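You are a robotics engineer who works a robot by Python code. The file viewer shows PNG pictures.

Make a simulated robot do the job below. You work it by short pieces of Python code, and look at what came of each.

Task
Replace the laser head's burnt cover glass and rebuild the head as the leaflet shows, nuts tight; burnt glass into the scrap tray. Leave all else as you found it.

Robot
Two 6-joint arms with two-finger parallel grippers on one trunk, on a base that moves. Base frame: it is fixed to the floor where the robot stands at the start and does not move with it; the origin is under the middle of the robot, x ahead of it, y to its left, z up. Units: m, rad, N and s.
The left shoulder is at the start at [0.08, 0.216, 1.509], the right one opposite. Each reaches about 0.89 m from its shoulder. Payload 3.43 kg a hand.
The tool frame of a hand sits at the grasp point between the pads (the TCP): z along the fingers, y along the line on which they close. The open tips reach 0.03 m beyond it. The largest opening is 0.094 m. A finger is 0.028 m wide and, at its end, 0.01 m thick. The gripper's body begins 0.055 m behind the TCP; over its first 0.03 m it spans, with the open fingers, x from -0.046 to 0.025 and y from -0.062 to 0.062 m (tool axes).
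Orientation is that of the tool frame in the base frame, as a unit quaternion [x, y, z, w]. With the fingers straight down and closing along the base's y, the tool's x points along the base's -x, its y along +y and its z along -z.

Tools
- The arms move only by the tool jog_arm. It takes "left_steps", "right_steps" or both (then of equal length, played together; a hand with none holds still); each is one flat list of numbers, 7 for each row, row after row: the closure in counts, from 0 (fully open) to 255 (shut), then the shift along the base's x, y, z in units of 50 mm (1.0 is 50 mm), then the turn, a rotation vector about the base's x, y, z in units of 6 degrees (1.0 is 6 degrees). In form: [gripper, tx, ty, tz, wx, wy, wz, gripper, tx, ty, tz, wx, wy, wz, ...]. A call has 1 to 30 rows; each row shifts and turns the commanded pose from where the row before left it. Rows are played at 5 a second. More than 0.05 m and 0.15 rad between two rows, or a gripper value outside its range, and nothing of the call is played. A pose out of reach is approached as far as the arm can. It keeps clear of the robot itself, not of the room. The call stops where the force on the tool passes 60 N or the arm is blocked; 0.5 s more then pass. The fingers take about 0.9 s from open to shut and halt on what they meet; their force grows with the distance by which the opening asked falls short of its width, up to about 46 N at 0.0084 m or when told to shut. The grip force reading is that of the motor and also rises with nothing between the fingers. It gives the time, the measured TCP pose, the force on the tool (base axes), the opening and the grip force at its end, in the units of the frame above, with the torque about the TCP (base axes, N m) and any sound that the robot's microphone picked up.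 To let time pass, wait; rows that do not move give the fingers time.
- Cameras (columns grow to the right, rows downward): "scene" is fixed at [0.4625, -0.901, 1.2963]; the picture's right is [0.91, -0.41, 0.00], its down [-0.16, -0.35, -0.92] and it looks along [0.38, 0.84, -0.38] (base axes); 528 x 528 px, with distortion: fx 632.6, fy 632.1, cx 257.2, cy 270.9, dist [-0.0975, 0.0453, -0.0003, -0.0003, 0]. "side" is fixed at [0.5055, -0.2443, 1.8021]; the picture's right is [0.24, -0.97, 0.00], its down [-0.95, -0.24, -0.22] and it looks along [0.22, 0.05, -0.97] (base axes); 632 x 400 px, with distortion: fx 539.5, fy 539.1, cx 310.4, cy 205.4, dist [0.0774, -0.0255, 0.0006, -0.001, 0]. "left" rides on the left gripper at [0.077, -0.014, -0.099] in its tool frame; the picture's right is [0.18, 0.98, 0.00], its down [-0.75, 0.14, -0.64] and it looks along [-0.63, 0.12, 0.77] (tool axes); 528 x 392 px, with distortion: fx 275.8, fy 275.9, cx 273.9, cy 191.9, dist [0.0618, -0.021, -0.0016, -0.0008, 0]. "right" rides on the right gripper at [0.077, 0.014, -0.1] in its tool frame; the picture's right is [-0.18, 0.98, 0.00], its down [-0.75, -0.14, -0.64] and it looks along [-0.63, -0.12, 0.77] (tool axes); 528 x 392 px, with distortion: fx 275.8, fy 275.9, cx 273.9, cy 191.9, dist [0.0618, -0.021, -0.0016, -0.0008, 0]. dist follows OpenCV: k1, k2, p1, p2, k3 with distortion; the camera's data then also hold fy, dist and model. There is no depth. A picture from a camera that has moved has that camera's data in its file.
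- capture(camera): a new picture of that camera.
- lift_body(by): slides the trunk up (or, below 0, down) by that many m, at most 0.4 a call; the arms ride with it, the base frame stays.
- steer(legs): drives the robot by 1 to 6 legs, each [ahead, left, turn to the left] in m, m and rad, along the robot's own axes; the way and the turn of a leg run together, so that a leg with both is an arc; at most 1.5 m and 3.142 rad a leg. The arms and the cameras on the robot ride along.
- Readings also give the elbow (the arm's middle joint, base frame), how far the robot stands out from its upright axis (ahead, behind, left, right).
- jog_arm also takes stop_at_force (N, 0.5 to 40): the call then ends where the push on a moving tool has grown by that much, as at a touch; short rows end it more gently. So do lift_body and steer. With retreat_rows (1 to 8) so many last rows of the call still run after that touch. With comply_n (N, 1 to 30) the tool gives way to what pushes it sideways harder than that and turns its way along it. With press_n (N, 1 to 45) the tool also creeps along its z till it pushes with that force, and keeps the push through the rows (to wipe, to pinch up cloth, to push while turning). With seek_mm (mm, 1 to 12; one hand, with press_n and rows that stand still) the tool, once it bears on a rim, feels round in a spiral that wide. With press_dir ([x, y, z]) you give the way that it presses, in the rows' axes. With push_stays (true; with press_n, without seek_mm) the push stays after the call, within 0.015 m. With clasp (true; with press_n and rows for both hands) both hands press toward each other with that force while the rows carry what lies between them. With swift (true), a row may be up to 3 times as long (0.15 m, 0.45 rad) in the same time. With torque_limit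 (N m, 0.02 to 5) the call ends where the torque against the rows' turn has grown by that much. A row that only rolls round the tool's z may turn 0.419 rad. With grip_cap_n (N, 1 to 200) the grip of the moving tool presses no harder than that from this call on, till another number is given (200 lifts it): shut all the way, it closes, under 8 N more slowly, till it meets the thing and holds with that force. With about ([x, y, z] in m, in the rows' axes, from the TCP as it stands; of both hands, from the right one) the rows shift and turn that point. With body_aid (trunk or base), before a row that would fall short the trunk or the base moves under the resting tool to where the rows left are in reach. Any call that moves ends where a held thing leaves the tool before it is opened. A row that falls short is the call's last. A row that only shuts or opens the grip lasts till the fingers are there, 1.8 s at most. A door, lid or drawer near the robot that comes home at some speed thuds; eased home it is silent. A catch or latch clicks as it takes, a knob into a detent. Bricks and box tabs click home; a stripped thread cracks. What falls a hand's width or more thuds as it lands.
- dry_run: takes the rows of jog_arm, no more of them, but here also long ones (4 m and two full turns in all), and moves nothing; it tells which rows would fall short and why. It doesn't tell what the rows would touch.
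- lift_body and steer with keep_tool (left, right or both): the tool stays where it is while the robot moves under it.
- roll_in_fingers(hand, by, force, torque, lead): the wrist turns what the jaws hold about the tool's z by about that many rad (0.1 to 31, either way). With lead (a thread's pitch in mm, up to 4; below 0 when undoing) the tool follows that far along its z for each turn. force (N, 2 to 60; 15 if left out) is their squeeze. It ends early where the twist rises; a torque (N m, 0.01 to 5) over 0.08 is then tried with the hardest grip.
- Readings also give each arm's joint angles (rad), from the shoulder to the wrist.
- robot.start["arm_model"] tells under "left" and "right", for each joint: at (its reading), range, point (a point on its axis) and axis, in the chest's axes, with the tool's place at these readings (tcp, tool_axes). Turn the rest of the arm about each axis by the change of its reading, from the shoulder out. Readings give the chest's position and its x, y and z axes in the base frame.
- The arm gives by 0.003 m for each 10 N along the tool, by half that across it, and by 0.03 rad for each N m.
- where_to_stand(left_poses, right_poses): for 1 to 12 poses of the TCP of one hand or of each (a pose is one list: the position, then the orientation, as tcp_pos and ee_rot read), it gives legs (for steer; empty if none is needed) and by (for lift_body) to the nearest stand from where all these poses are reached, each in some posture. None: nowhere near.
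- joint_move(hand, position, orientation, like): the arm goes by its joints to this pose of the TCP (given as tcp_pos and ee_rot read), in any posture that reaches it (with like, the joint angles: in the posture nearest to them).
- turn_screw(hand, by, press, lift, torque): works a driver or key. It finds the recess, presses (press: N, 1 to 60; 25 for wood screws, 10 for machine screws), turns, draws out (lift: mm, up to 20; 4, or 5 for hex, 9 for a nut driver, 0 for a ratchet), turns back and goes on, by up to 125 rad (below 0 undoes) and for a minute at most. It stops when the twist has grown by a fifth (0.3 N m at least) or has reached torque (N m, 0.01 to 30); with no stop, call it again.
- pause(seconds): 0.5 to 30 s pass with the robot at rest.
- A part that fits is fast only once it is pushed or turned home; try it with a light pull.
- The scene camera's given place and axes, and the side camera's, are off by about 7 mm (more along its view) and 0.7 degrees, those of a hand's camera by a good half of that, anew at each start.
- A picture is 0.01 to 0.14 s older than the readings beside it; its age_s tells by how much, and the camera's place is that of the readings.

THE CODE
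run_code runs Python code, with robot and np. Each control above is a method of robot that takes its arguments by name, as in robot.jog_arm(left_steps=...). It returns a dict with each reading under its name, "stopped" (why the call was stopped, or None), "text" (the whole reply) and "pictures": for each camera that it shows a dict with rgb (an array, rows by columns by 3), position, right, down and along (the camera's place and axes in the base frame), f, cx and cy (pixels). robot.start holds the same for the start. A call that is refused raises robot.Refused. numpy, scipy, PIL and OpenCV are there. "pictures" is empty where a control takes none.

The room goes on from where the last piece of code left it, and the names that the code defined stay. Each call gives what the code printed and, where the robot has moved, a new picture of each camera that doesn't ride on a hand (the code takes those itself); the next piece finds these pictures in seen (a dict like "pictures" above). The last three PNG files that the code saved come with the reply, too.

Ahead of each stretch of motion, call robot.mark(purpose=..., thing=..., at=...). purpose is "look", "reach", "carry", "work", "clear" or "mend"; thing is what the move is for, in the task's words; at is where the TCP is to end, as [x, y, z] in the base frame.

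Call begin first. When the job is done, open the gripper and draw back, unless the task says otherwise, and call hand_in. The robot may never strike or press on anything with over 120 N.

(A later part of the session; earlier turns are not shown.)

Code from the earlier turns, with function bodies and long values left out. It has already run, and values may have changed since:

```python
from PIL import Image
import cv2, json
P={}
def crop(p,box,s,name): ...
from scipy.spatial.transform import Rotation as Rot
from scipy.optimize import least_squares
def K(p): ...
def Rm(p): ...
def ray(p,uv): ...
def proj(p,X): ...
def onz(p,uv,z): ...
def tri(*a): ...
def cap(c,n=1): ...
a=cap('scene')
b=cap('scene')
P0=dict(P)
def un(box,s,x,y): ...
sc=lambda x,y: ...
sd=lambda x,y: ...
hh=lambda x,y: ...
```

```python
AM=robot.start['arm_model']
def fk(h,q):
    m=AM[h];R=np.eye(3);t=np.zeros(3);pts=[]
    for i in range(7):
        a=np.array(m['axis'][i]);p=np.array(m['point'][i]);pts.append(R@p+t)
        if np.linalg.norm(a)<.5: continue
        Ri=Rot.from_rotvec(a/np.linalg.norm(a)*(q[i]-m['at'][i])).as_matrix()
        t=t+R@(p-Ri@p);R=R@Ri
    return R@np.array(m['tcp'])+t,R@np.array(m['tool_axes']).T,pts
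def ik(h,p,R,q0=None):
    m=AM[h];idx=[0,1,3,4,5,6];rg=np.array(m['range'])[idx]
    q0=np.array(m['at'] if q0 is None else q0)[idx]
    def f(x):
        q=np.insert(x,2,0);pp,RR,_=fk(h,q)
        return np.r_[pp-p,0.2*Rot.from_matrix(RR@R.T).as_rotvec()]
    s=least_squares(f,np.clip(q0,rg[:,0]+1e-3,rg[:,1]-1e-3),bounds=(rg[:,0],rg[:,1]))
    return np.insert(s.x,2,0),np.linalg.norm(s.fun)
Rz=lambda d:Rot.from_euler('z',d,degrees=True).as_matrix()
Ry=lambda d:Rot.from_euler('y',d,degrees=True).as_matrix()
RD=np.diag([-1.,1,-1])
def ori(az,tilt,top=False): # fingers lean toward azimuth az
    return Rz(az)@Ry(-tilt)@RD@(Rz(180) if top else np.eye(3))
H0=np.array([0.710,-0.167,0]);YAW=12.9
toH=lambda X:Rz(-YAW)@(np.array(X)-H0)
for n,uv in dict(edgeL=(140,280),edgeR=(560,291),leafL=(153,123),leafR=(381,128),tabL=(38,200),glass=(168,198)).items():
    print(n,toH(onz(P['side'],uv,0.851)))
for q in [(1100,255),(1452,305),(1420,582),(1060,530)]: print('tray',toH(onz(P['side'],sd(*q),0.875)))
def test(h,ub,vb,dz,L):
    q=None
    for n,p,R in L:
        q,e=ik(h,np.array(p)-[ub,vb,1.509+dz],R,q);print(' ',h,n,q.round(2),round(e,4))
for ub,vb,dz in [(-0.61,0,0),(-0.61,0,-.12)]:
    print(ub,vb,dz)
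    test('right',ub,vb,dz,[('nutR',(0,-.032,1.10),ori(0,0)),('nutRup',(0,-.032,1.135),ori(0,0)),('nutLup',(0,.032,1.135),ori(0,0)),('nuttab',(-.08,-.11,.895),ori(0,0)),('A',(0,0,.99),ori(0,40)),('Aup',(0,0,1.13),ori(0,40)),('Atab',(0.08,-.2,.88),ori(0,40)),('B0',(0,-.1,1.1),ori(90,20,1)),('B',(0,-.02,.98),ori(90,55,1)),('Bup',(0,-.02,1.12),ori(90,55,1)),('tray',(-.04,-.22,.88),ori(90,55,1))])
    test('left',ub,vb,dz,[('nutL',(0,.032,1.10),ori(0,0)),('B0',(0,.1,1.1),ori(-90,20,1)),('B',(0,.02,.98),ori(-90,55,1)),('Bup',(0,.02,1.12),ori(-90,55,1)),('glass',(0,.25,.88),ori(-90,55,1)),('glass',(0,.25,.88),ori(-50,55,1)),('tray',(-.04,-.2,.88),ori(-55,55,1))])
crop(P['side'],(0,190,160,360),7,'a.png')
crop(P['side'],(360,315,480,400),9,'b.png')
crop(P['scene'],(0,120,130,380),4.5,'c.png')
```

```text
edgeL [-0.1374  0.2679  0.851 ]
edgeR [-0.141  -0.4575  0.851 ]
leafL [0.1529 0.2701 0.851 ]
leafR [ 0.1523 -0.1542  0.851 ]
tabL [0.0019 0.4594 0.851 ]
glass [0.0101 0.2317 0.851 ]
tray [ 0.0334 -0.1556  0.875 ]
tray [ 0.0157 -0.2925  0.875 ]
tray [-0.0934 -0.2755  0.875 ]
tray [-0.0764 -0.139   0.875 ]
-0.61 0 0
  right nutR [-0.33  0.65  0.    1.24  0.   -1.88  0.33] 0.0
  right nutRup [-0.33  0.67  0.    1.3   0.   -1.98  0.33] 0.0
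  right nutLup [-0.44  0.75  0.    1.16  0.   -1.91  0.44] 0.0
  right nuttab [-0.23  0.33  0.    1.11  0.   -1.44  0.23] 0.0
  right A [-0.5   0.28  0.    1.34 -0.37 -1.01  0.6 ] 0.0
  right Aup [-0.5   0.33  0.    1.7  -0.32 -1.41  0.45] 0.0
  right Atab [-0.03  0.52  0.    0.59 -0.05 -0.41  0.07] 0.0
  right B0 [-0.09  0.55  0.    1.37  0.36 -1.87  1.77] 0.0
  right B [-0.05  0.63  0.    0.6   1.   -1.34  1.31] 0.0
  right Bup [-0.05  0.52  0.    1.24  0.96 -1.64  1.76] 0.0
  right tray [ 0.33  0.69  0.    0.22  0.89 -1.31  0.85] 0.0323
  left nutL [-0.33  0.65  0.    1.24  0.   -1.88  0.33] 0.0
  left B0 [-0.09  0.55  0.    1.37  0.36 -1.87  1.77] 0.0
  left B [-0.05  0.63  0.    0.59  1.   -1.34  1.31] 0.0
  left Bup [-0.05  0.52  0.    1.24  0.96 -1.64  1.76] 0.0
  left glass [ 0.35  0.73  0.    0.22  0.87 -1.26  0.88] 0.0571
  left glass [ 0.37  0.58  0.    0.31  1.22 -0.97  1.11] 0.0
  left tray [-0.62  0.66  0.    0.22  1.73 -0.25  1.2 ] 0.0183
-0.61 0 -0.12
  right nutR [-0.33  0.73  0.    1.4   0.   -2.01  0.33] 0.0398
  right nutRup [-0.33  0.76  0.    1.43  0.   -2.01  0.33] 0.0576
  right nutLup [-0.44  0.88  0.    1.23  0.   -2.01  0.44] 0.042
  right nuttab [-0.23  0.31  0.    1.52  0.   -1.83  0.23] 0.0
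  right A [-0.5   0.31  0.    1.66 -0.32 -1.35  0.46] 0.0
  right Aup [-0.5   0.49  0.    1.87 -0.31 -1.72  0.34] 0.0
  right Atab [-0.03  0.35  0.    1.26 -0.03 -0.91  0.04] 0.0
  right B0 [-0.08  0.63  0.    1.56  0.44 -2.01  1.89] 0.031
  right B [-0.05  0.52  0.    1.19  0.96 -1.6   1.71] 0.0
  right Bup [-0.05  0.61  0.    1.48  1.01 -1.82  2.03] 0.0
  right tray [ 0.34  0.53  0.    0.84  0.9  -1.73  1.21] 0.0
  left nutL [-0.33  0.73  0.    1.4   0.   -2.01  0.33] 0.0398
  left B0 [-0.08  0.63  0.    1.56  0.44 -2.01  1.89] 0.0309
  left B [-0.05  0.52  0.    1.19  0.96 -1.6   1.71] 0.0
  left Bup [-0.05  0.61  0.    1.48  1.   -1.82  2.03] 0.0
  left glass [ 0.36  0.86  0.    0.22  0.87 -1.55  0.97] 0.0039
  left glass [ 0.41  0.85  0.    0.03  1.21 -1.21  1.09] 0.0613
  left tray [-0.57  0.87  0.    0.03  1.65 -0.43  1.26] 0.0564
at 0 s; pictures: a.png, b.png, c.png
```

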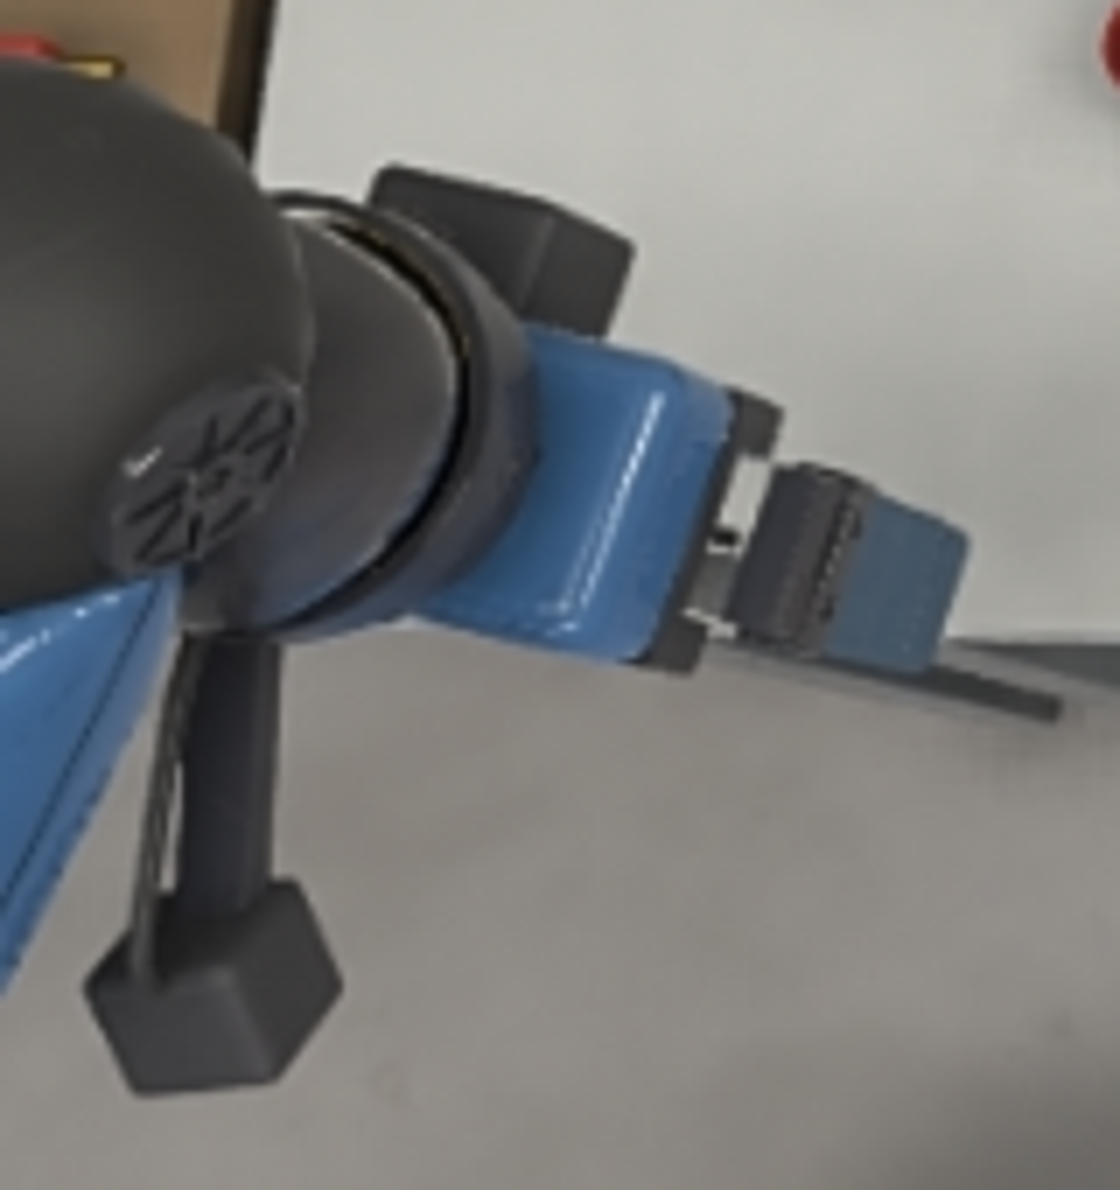

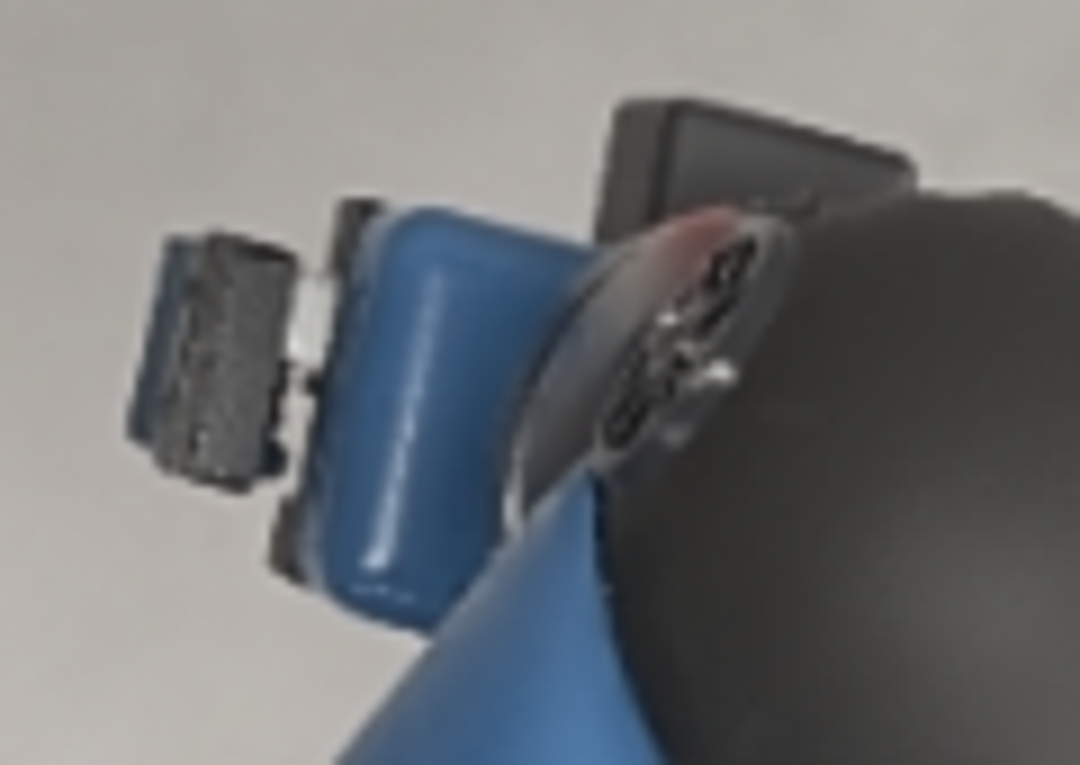

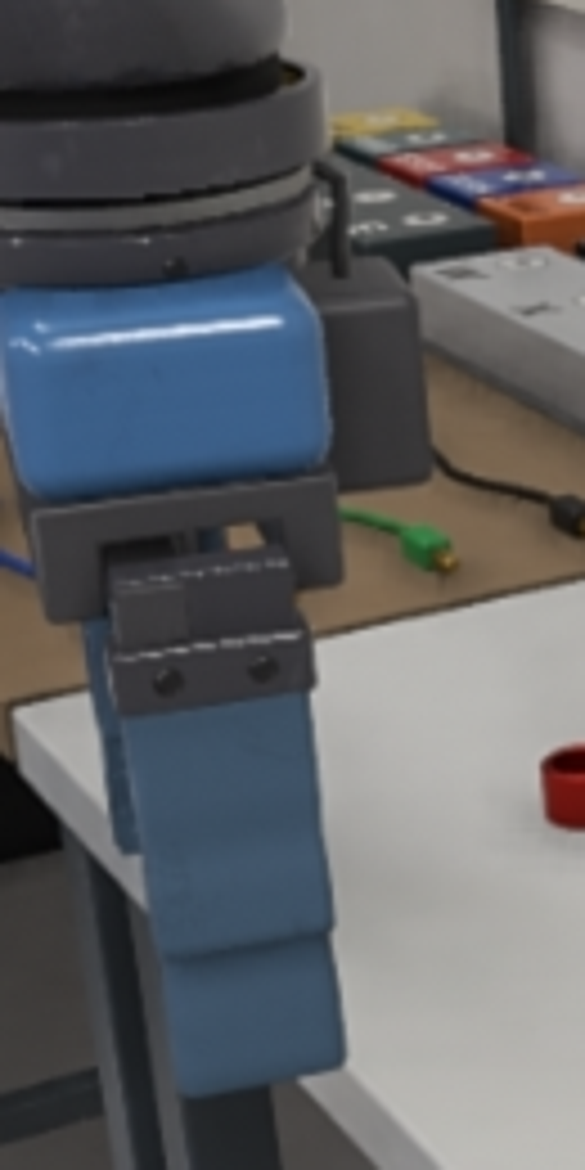

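```python
robot.mark(purpose='reach',thing='laser head nuts',at=[0.60,-0.24,1.076])
r=robot.steer(legs=[[-0.012,-0.04,0.35]])
print(r['text'])
V=[]
def snap(tag,r,n=3):
    d=dict(tag=tag,r={k:v for k,v in r.items() if k!='pictures'})
    for c in ['scene','side','right']: d[c]=cap(c,n)
    V.append(d); return d
s=snap('stand',r)
crop(s['right'],(0,0,528,392),2.5,'a.png')
```

```text
time_s: 1.4
left_tcp_pos: [0.4642, 0.1961, 1.0769]
left_ee_rot: [-0.174, 0.985, 0.0, 0.0]
left_contact_force: [1.1, 0.3, 0.0]
left_wrist_torque: [0.01, 0.0, 0.01]
left_width: 0.0942
left_grip_force: 0.1
left_joint angles: [-0.33, 0.361, 0.0, 1.642, 0.002, -2.004, 0.332]
left_elbow: [0.1581, 0.1926, 1.1855]
right_tcp_pos: [0.6027, -0.2391, 1.0759]
right_ee_rot: [-0.175, 0.985, -0.001, 0.0]
right_contact_force: [0.1, -0.3, -0.9]
right_wrist_torque: [0.03, -0.04, 0.0]
right_width: 0.0941
right_grip_force: 0.1
right_joint angles: [0.398, 0.339, 0.0, 1.674, -0.002, -2.011, -0.398]
right_elbow: [0.2979, -0.2267, 1.1811]
trunk travel left (down, up): [-0.84, 0.0]
robot x, y, heading: [-0.0064, -0.0417, 0.349]
stands out: [0.572, 0.378, 0.342, 0.456]
chest position: [-0.0043, -0.0422, 1.5075]
chest axes: [[0.939, 0.344, -0.0006], [-0.344, 0.939, 0.0005], [0.0008, -0.0002, 1.0]]
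at 1 s; pictures: scene, side, a.png
```

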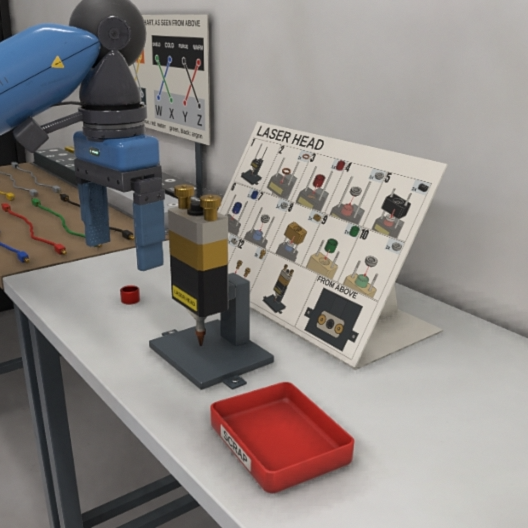

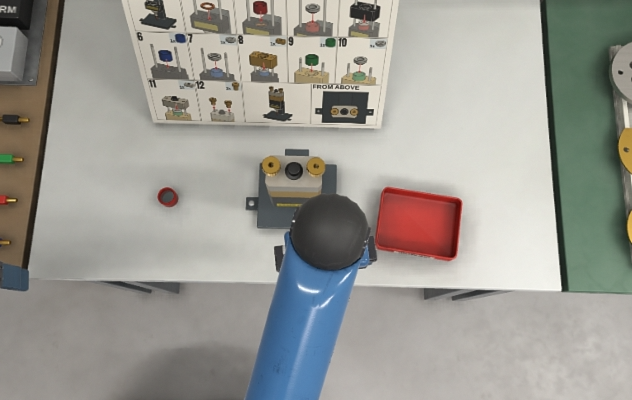

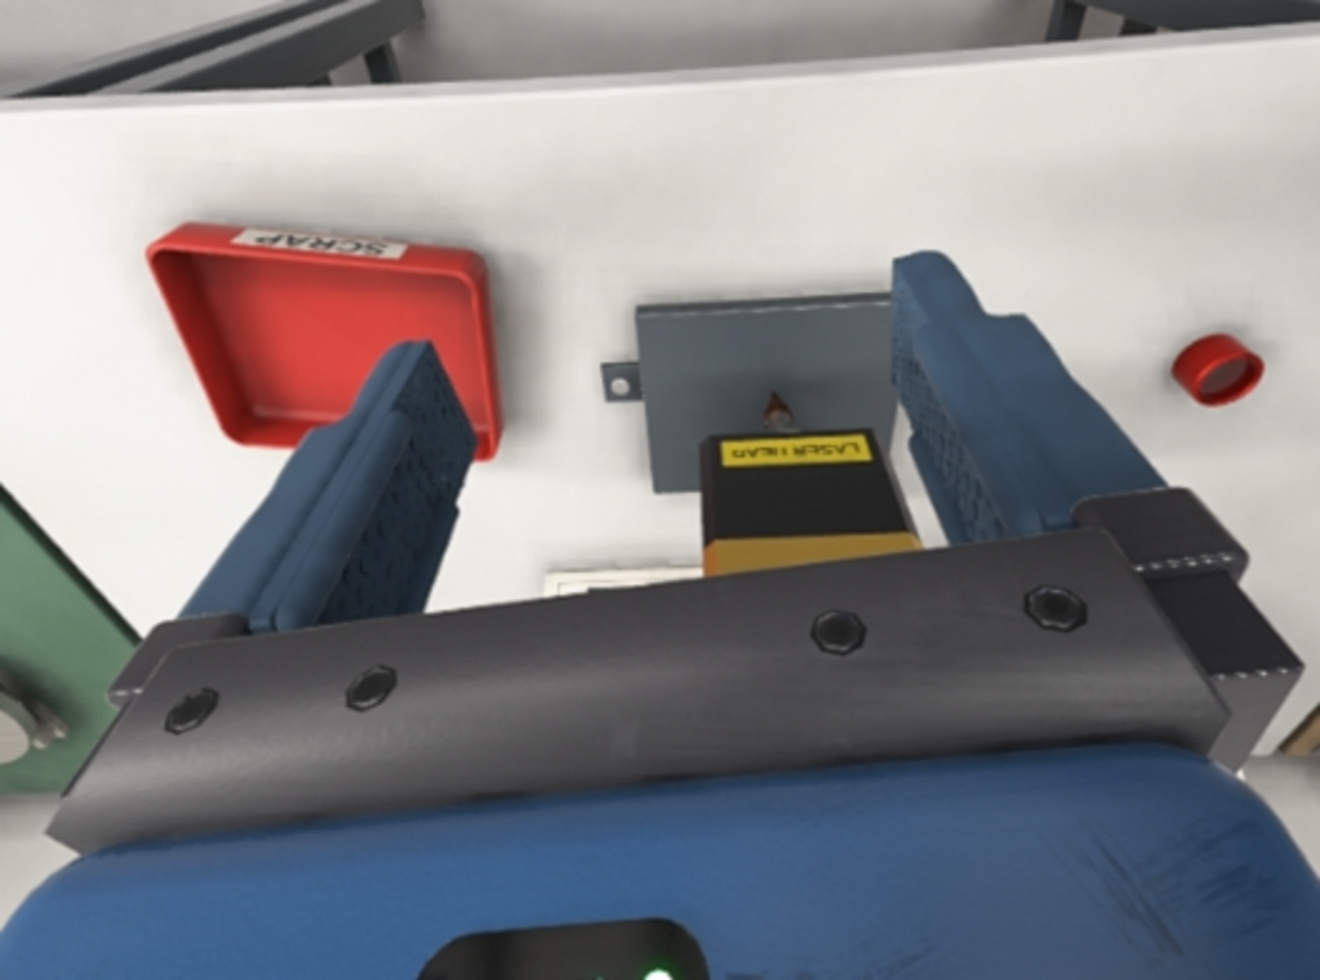

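```python
from scipy.spatial.transform import Slerp
from scipy.ndimage import gaussian_filter1d
class S: pass
S.r=r; S.p=np.array(r['right_tcp_pos']); S.R=Rot.from_quat(r['right_ee_rot']).as_matrix(); S.g=0
G=lambda w:float(np.clip(255*(1-w/0.094),0,255))
def plan(wps,v=0.03,w=0.12,blend=0.012,nmin=2):
    # wps: (pos,R or None,grip or None); smooth eased rows from the commanded pose
    ps=[S.p];Rs=[S.R];gs=[S.g]
    for p,R,g in wps:
        ps.append(np.array(p,float));Rs.append(Rs[-1] if R is None else R);gs.append(gs[-1] if g is None else g)
    ps=np.array(ps);RR=Rot.from_matrix(np.array(Rs))
    seg=np.maximum(np.maximum(np.linalg.norm(np.diff(ps,axis=0),axis=1)/v,(RR[1:]*RR[:-1].inv()).magnitude()/w),1e-3)
    T=np.r_[0,np.cumsum(seg)];N=600;t=np.linspace(0,T[-1],N)
    D=np.c_[np.array([np.interp(t,T,ps[:,i]) for i in range(3)]).T,(Slerp(T,RR)(np.clip(t,0,T[-1]))*RR[0].inv()).as_rotvec()]
    if len(wps)>1 and blend>0:
        E=np.r_[2*D[0]-D[:0:-1],D,2*D[-1]-D[-2::-1]]
        D=gaussian_filter1d(E,min(blend/v/T[-1]*N,N/5),axis=0)[N-1:2*N-1]
    n=int(min(30,max(nmin,np.ceil(T[-1]+2))))
    wt=np.minimum(1,np.minimum(np.arange(1,n+1),np.arange(n,0,-1))/3.);u=np.r_[0,np.cumsum(wt)]/wt.sum()*T[-1]
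    Q=np.array([np.interp(u,t,D[:,i]) for i in range(6)]).T;gg=np.interp(u,T,gs)
    rr=Rot.from_rotvec(Q[:,3:]);dw=(rr[1:]*rr[:-1].inv()).as_rotvec()
    rows=np.c_[gg[1:],np.diff(Q[:,:3],axis=0)/0.05,np.degrees(dw)/6]
    return rows,ps[-1],Rs[-1],gs[-1]
def show(r):
    R=Rot.from_quat(r['right_ee_rot']).as_matrix()
    print('t',r['time_s'],'p',r['right_tcp_pos'],'err mm',((np.array(r['right_tcp_pos'])-S.p)*1e3).round(1),'rot err deg',np.degrees(Rot.from_matrix(R@S.R.T).as_rotvec()).round(2),'F',r['right_contact_force'],'T',r['right_wrist_torque'],'w',r['right_width'],'gf',r['right_grip_force'],'stop',r['stopped'],'trunk',r['trunk travel left (down, up)'][1])
    for k in r:
        if k not in robot.start: print('  ',k,':',r[k])
def go(wps,v=0.03,w=0.12,blend=0.012,nmin=2,dry=False,hold=0,**kw):
    rows,p,R,g=plan(wps,v,w,blend,nmin)
    if hold: rows=np.r_[rows,np.tile([g,0,0,0,0,0,0],(hold,1))]
    fl=[float(x) for x in rows.ravel()]
    if dry:
        print(len(rows),robot.dry_run(right_steps=fl)['text']);return
    r=robot.jog_arm(right_steps=fl,**kw);S.r=r;S.p,S.R,S.g=p,R,g;show(r)
    if r['stopped']: sync(r)
    return r
def sync(r):
    S.r=r;S.p=np.array(r['right_tcp_pos']);S.R=Rot.from_quat(r['right_ee_rot']).as_matrix()
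def grip(g,**kw):
    r=robot.jog_arm(right_steps=[float(g),0,0,0,0,0,0],**kw);S.r=r;S.g=g;show(r);return r
W=[((0.660,-0.216,1.132),ori(15,9),G(0.07)),((0.717,-0.197,1.134),ori(YAW,0),G(0.05))]
go(W,v=0.02,dry=True)
```

```text
10 every row is in reach
at 1 s; pictures: scene, side
```

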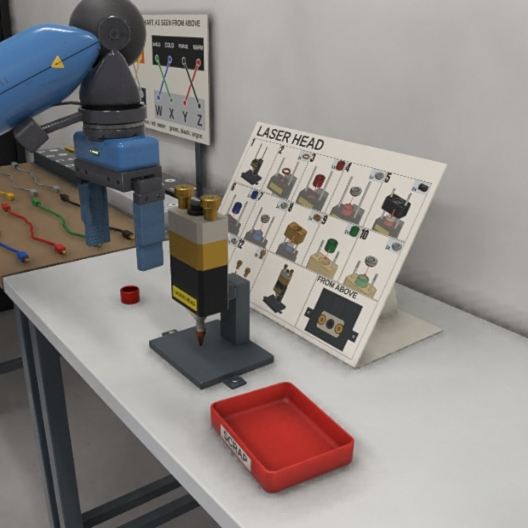

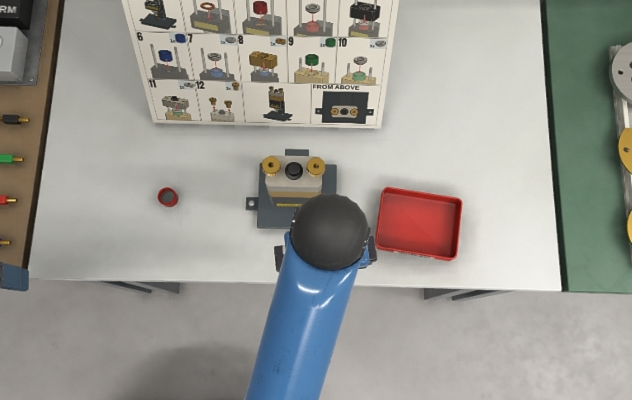

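```python
robot.mark(purpose='reach',thing='right nut',at=[0.717,-0.197,1.107])
r=go(W,v=0.02)
s=snap('hoverR',r)
crop(s['right'],(0,0,528,392),2.5,'a.png')
crop(s['scene'],(150,130,260,260),9,'b.png')
```

```text
t 4.1 p [0.7171, -0.197, 1.1338] err mm [ 0.1  0.  -0.2] rot err deg [ 0.01 -0.11 -0.16] F [-0.2, -0.6, -0.1] T [-0.03, 0.0, -0.01] w 0.0488 gf 0.1 stop None trunk 0.0
   right joints allow a turn about the tool's z of : [3.142, -2.793]
at 4 s; pictures: scene, side, a.png, b.png
```

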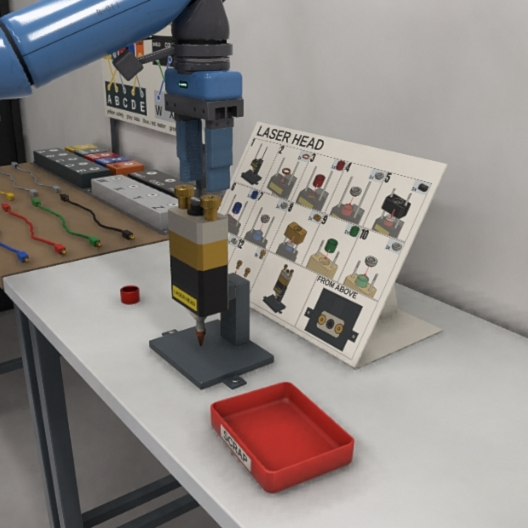

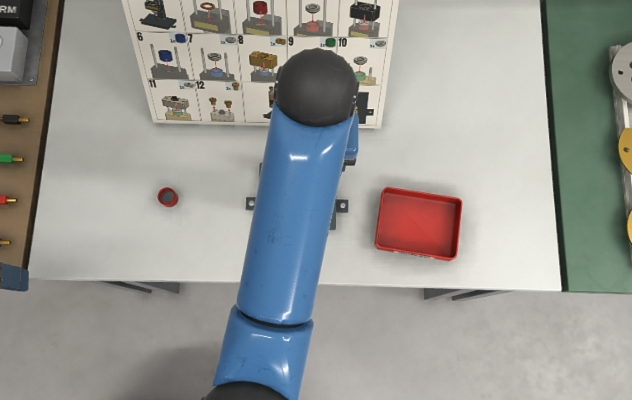

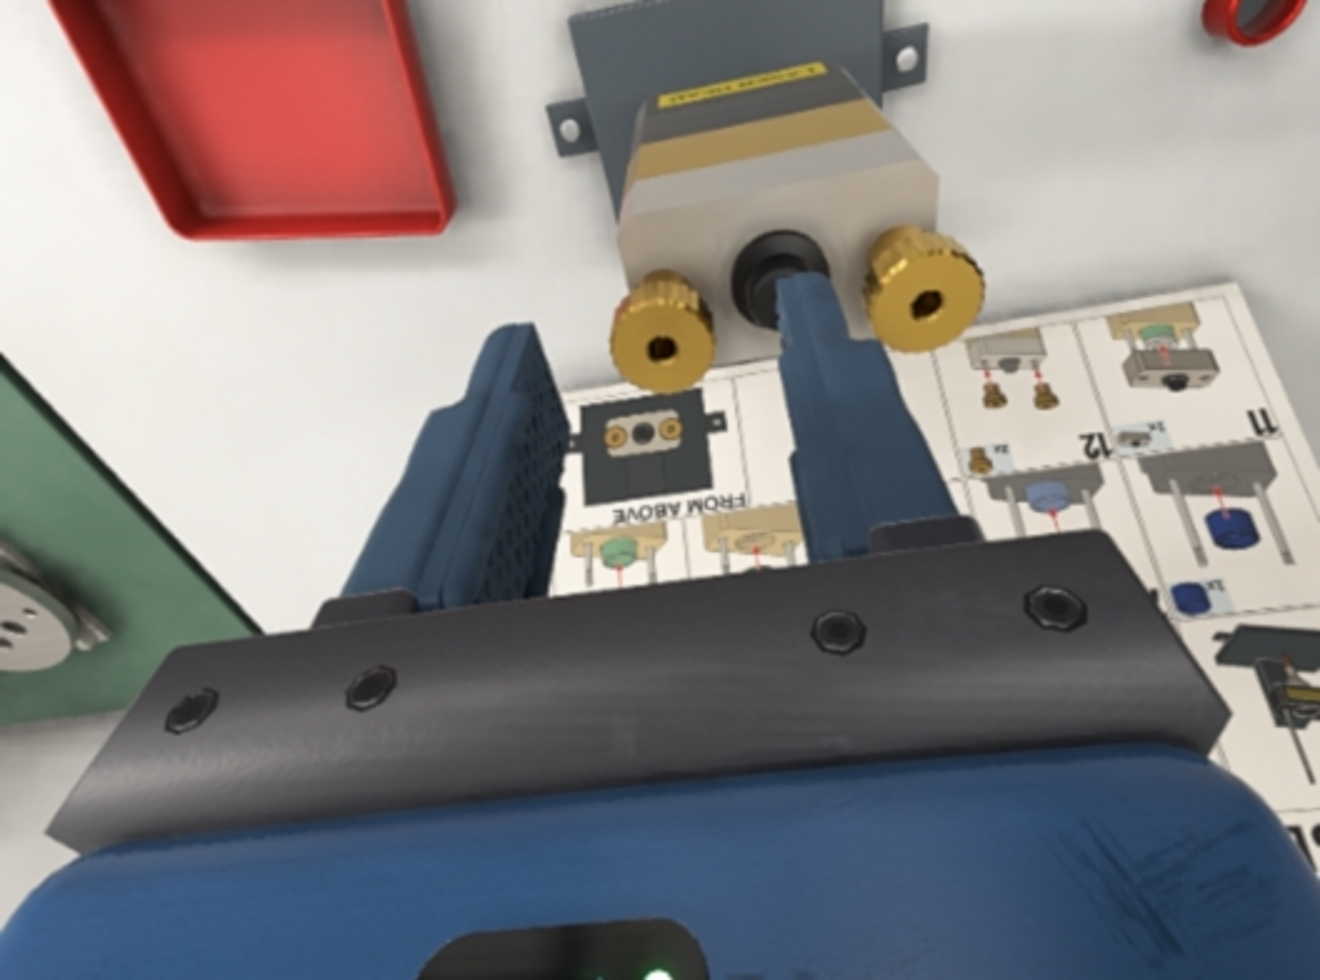

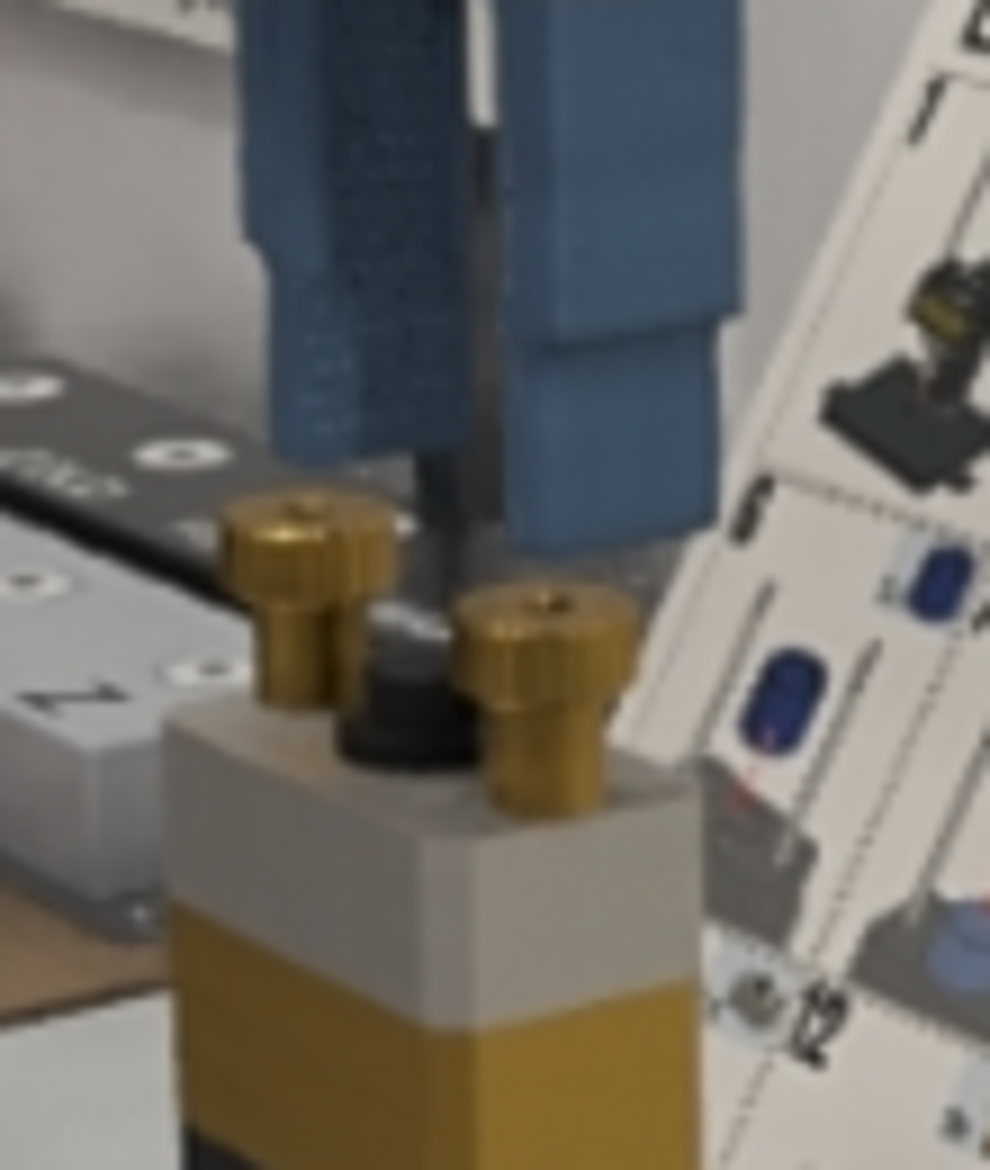

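```python
def pose(r): return np.array(r['right_tcp_pos']),Rot.from_quat(r['right_ee_rot']).as_matrix()
for rr,p in [(robot.start,P0['right']),(V[0]['r'],V[0]['right']),(V[1]['r'],V[1]['right'])]:
    t,R=pose(rr);print(R.T@(p['position']-t),(Rm(p)@R).ravel())
    q=rr['right_joint angles'];pp,RR,_=fk('right',q);A=np.array(rr['chest axes']).T
    print('  fk',A@pp+rr['chest position'],t)
CT=np.mean([pose(rr)[1].T@(p['position']-pose(rr)[0]) for rr,p in [(robot.start,P0['right']),(V[0]['r'],V[0]['right']),(V[1]['r'],V[1]['right'])]],0)
CR=Rot.from_matrix([Rm(p)@pose(rr)[1] for rr,p in [(robot.start,P0['right']),(V[0]['r'],V[0]['right']),(V[1]['r'],V[1]['right'])]]).mean().as_matrix()
crop(V[1]['right'],(180,0,410,185),6,'a.png')
crop(V[0]['right'],(150,90,390,250),6,'b.png')
crop(P0['scene'],(140,260,285,400),8,'c.png')
```

```text
[ 0.0772  0.0158 -0.1002] [-0.1859  0.9826 -0.0015 -0.7525 -0.1433 -0.6429 -0.6318 -0.1183  0.766 ]
  fk [ 0.5033 -0.3945  1.0766] [ 0.5021 -0.3942  1.0755]
[ 0.0772  0.015  -0.099 ] [-0.1857  0.9827  0.0008 -0.7531 -0.1417 -0.6424 -0.6311 -0.1199  0.7663]
  fk [ 0.6025 -0.2389  1.0753] [ 0.6027 -0.2391  1.0759]
[ 0.0775  0.0149 -0.0993] [-0.1824  0.9832 -0.0001 -0.7552 -0.1401 -0.6404 -0.6296 -0.1167  0.7681]
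  fk [ 0.7155 -0.1964  1.1353] [ 0.7171 -0.197   1.1338]
at 4 s; pictures: a.png, b.png, c.png
```

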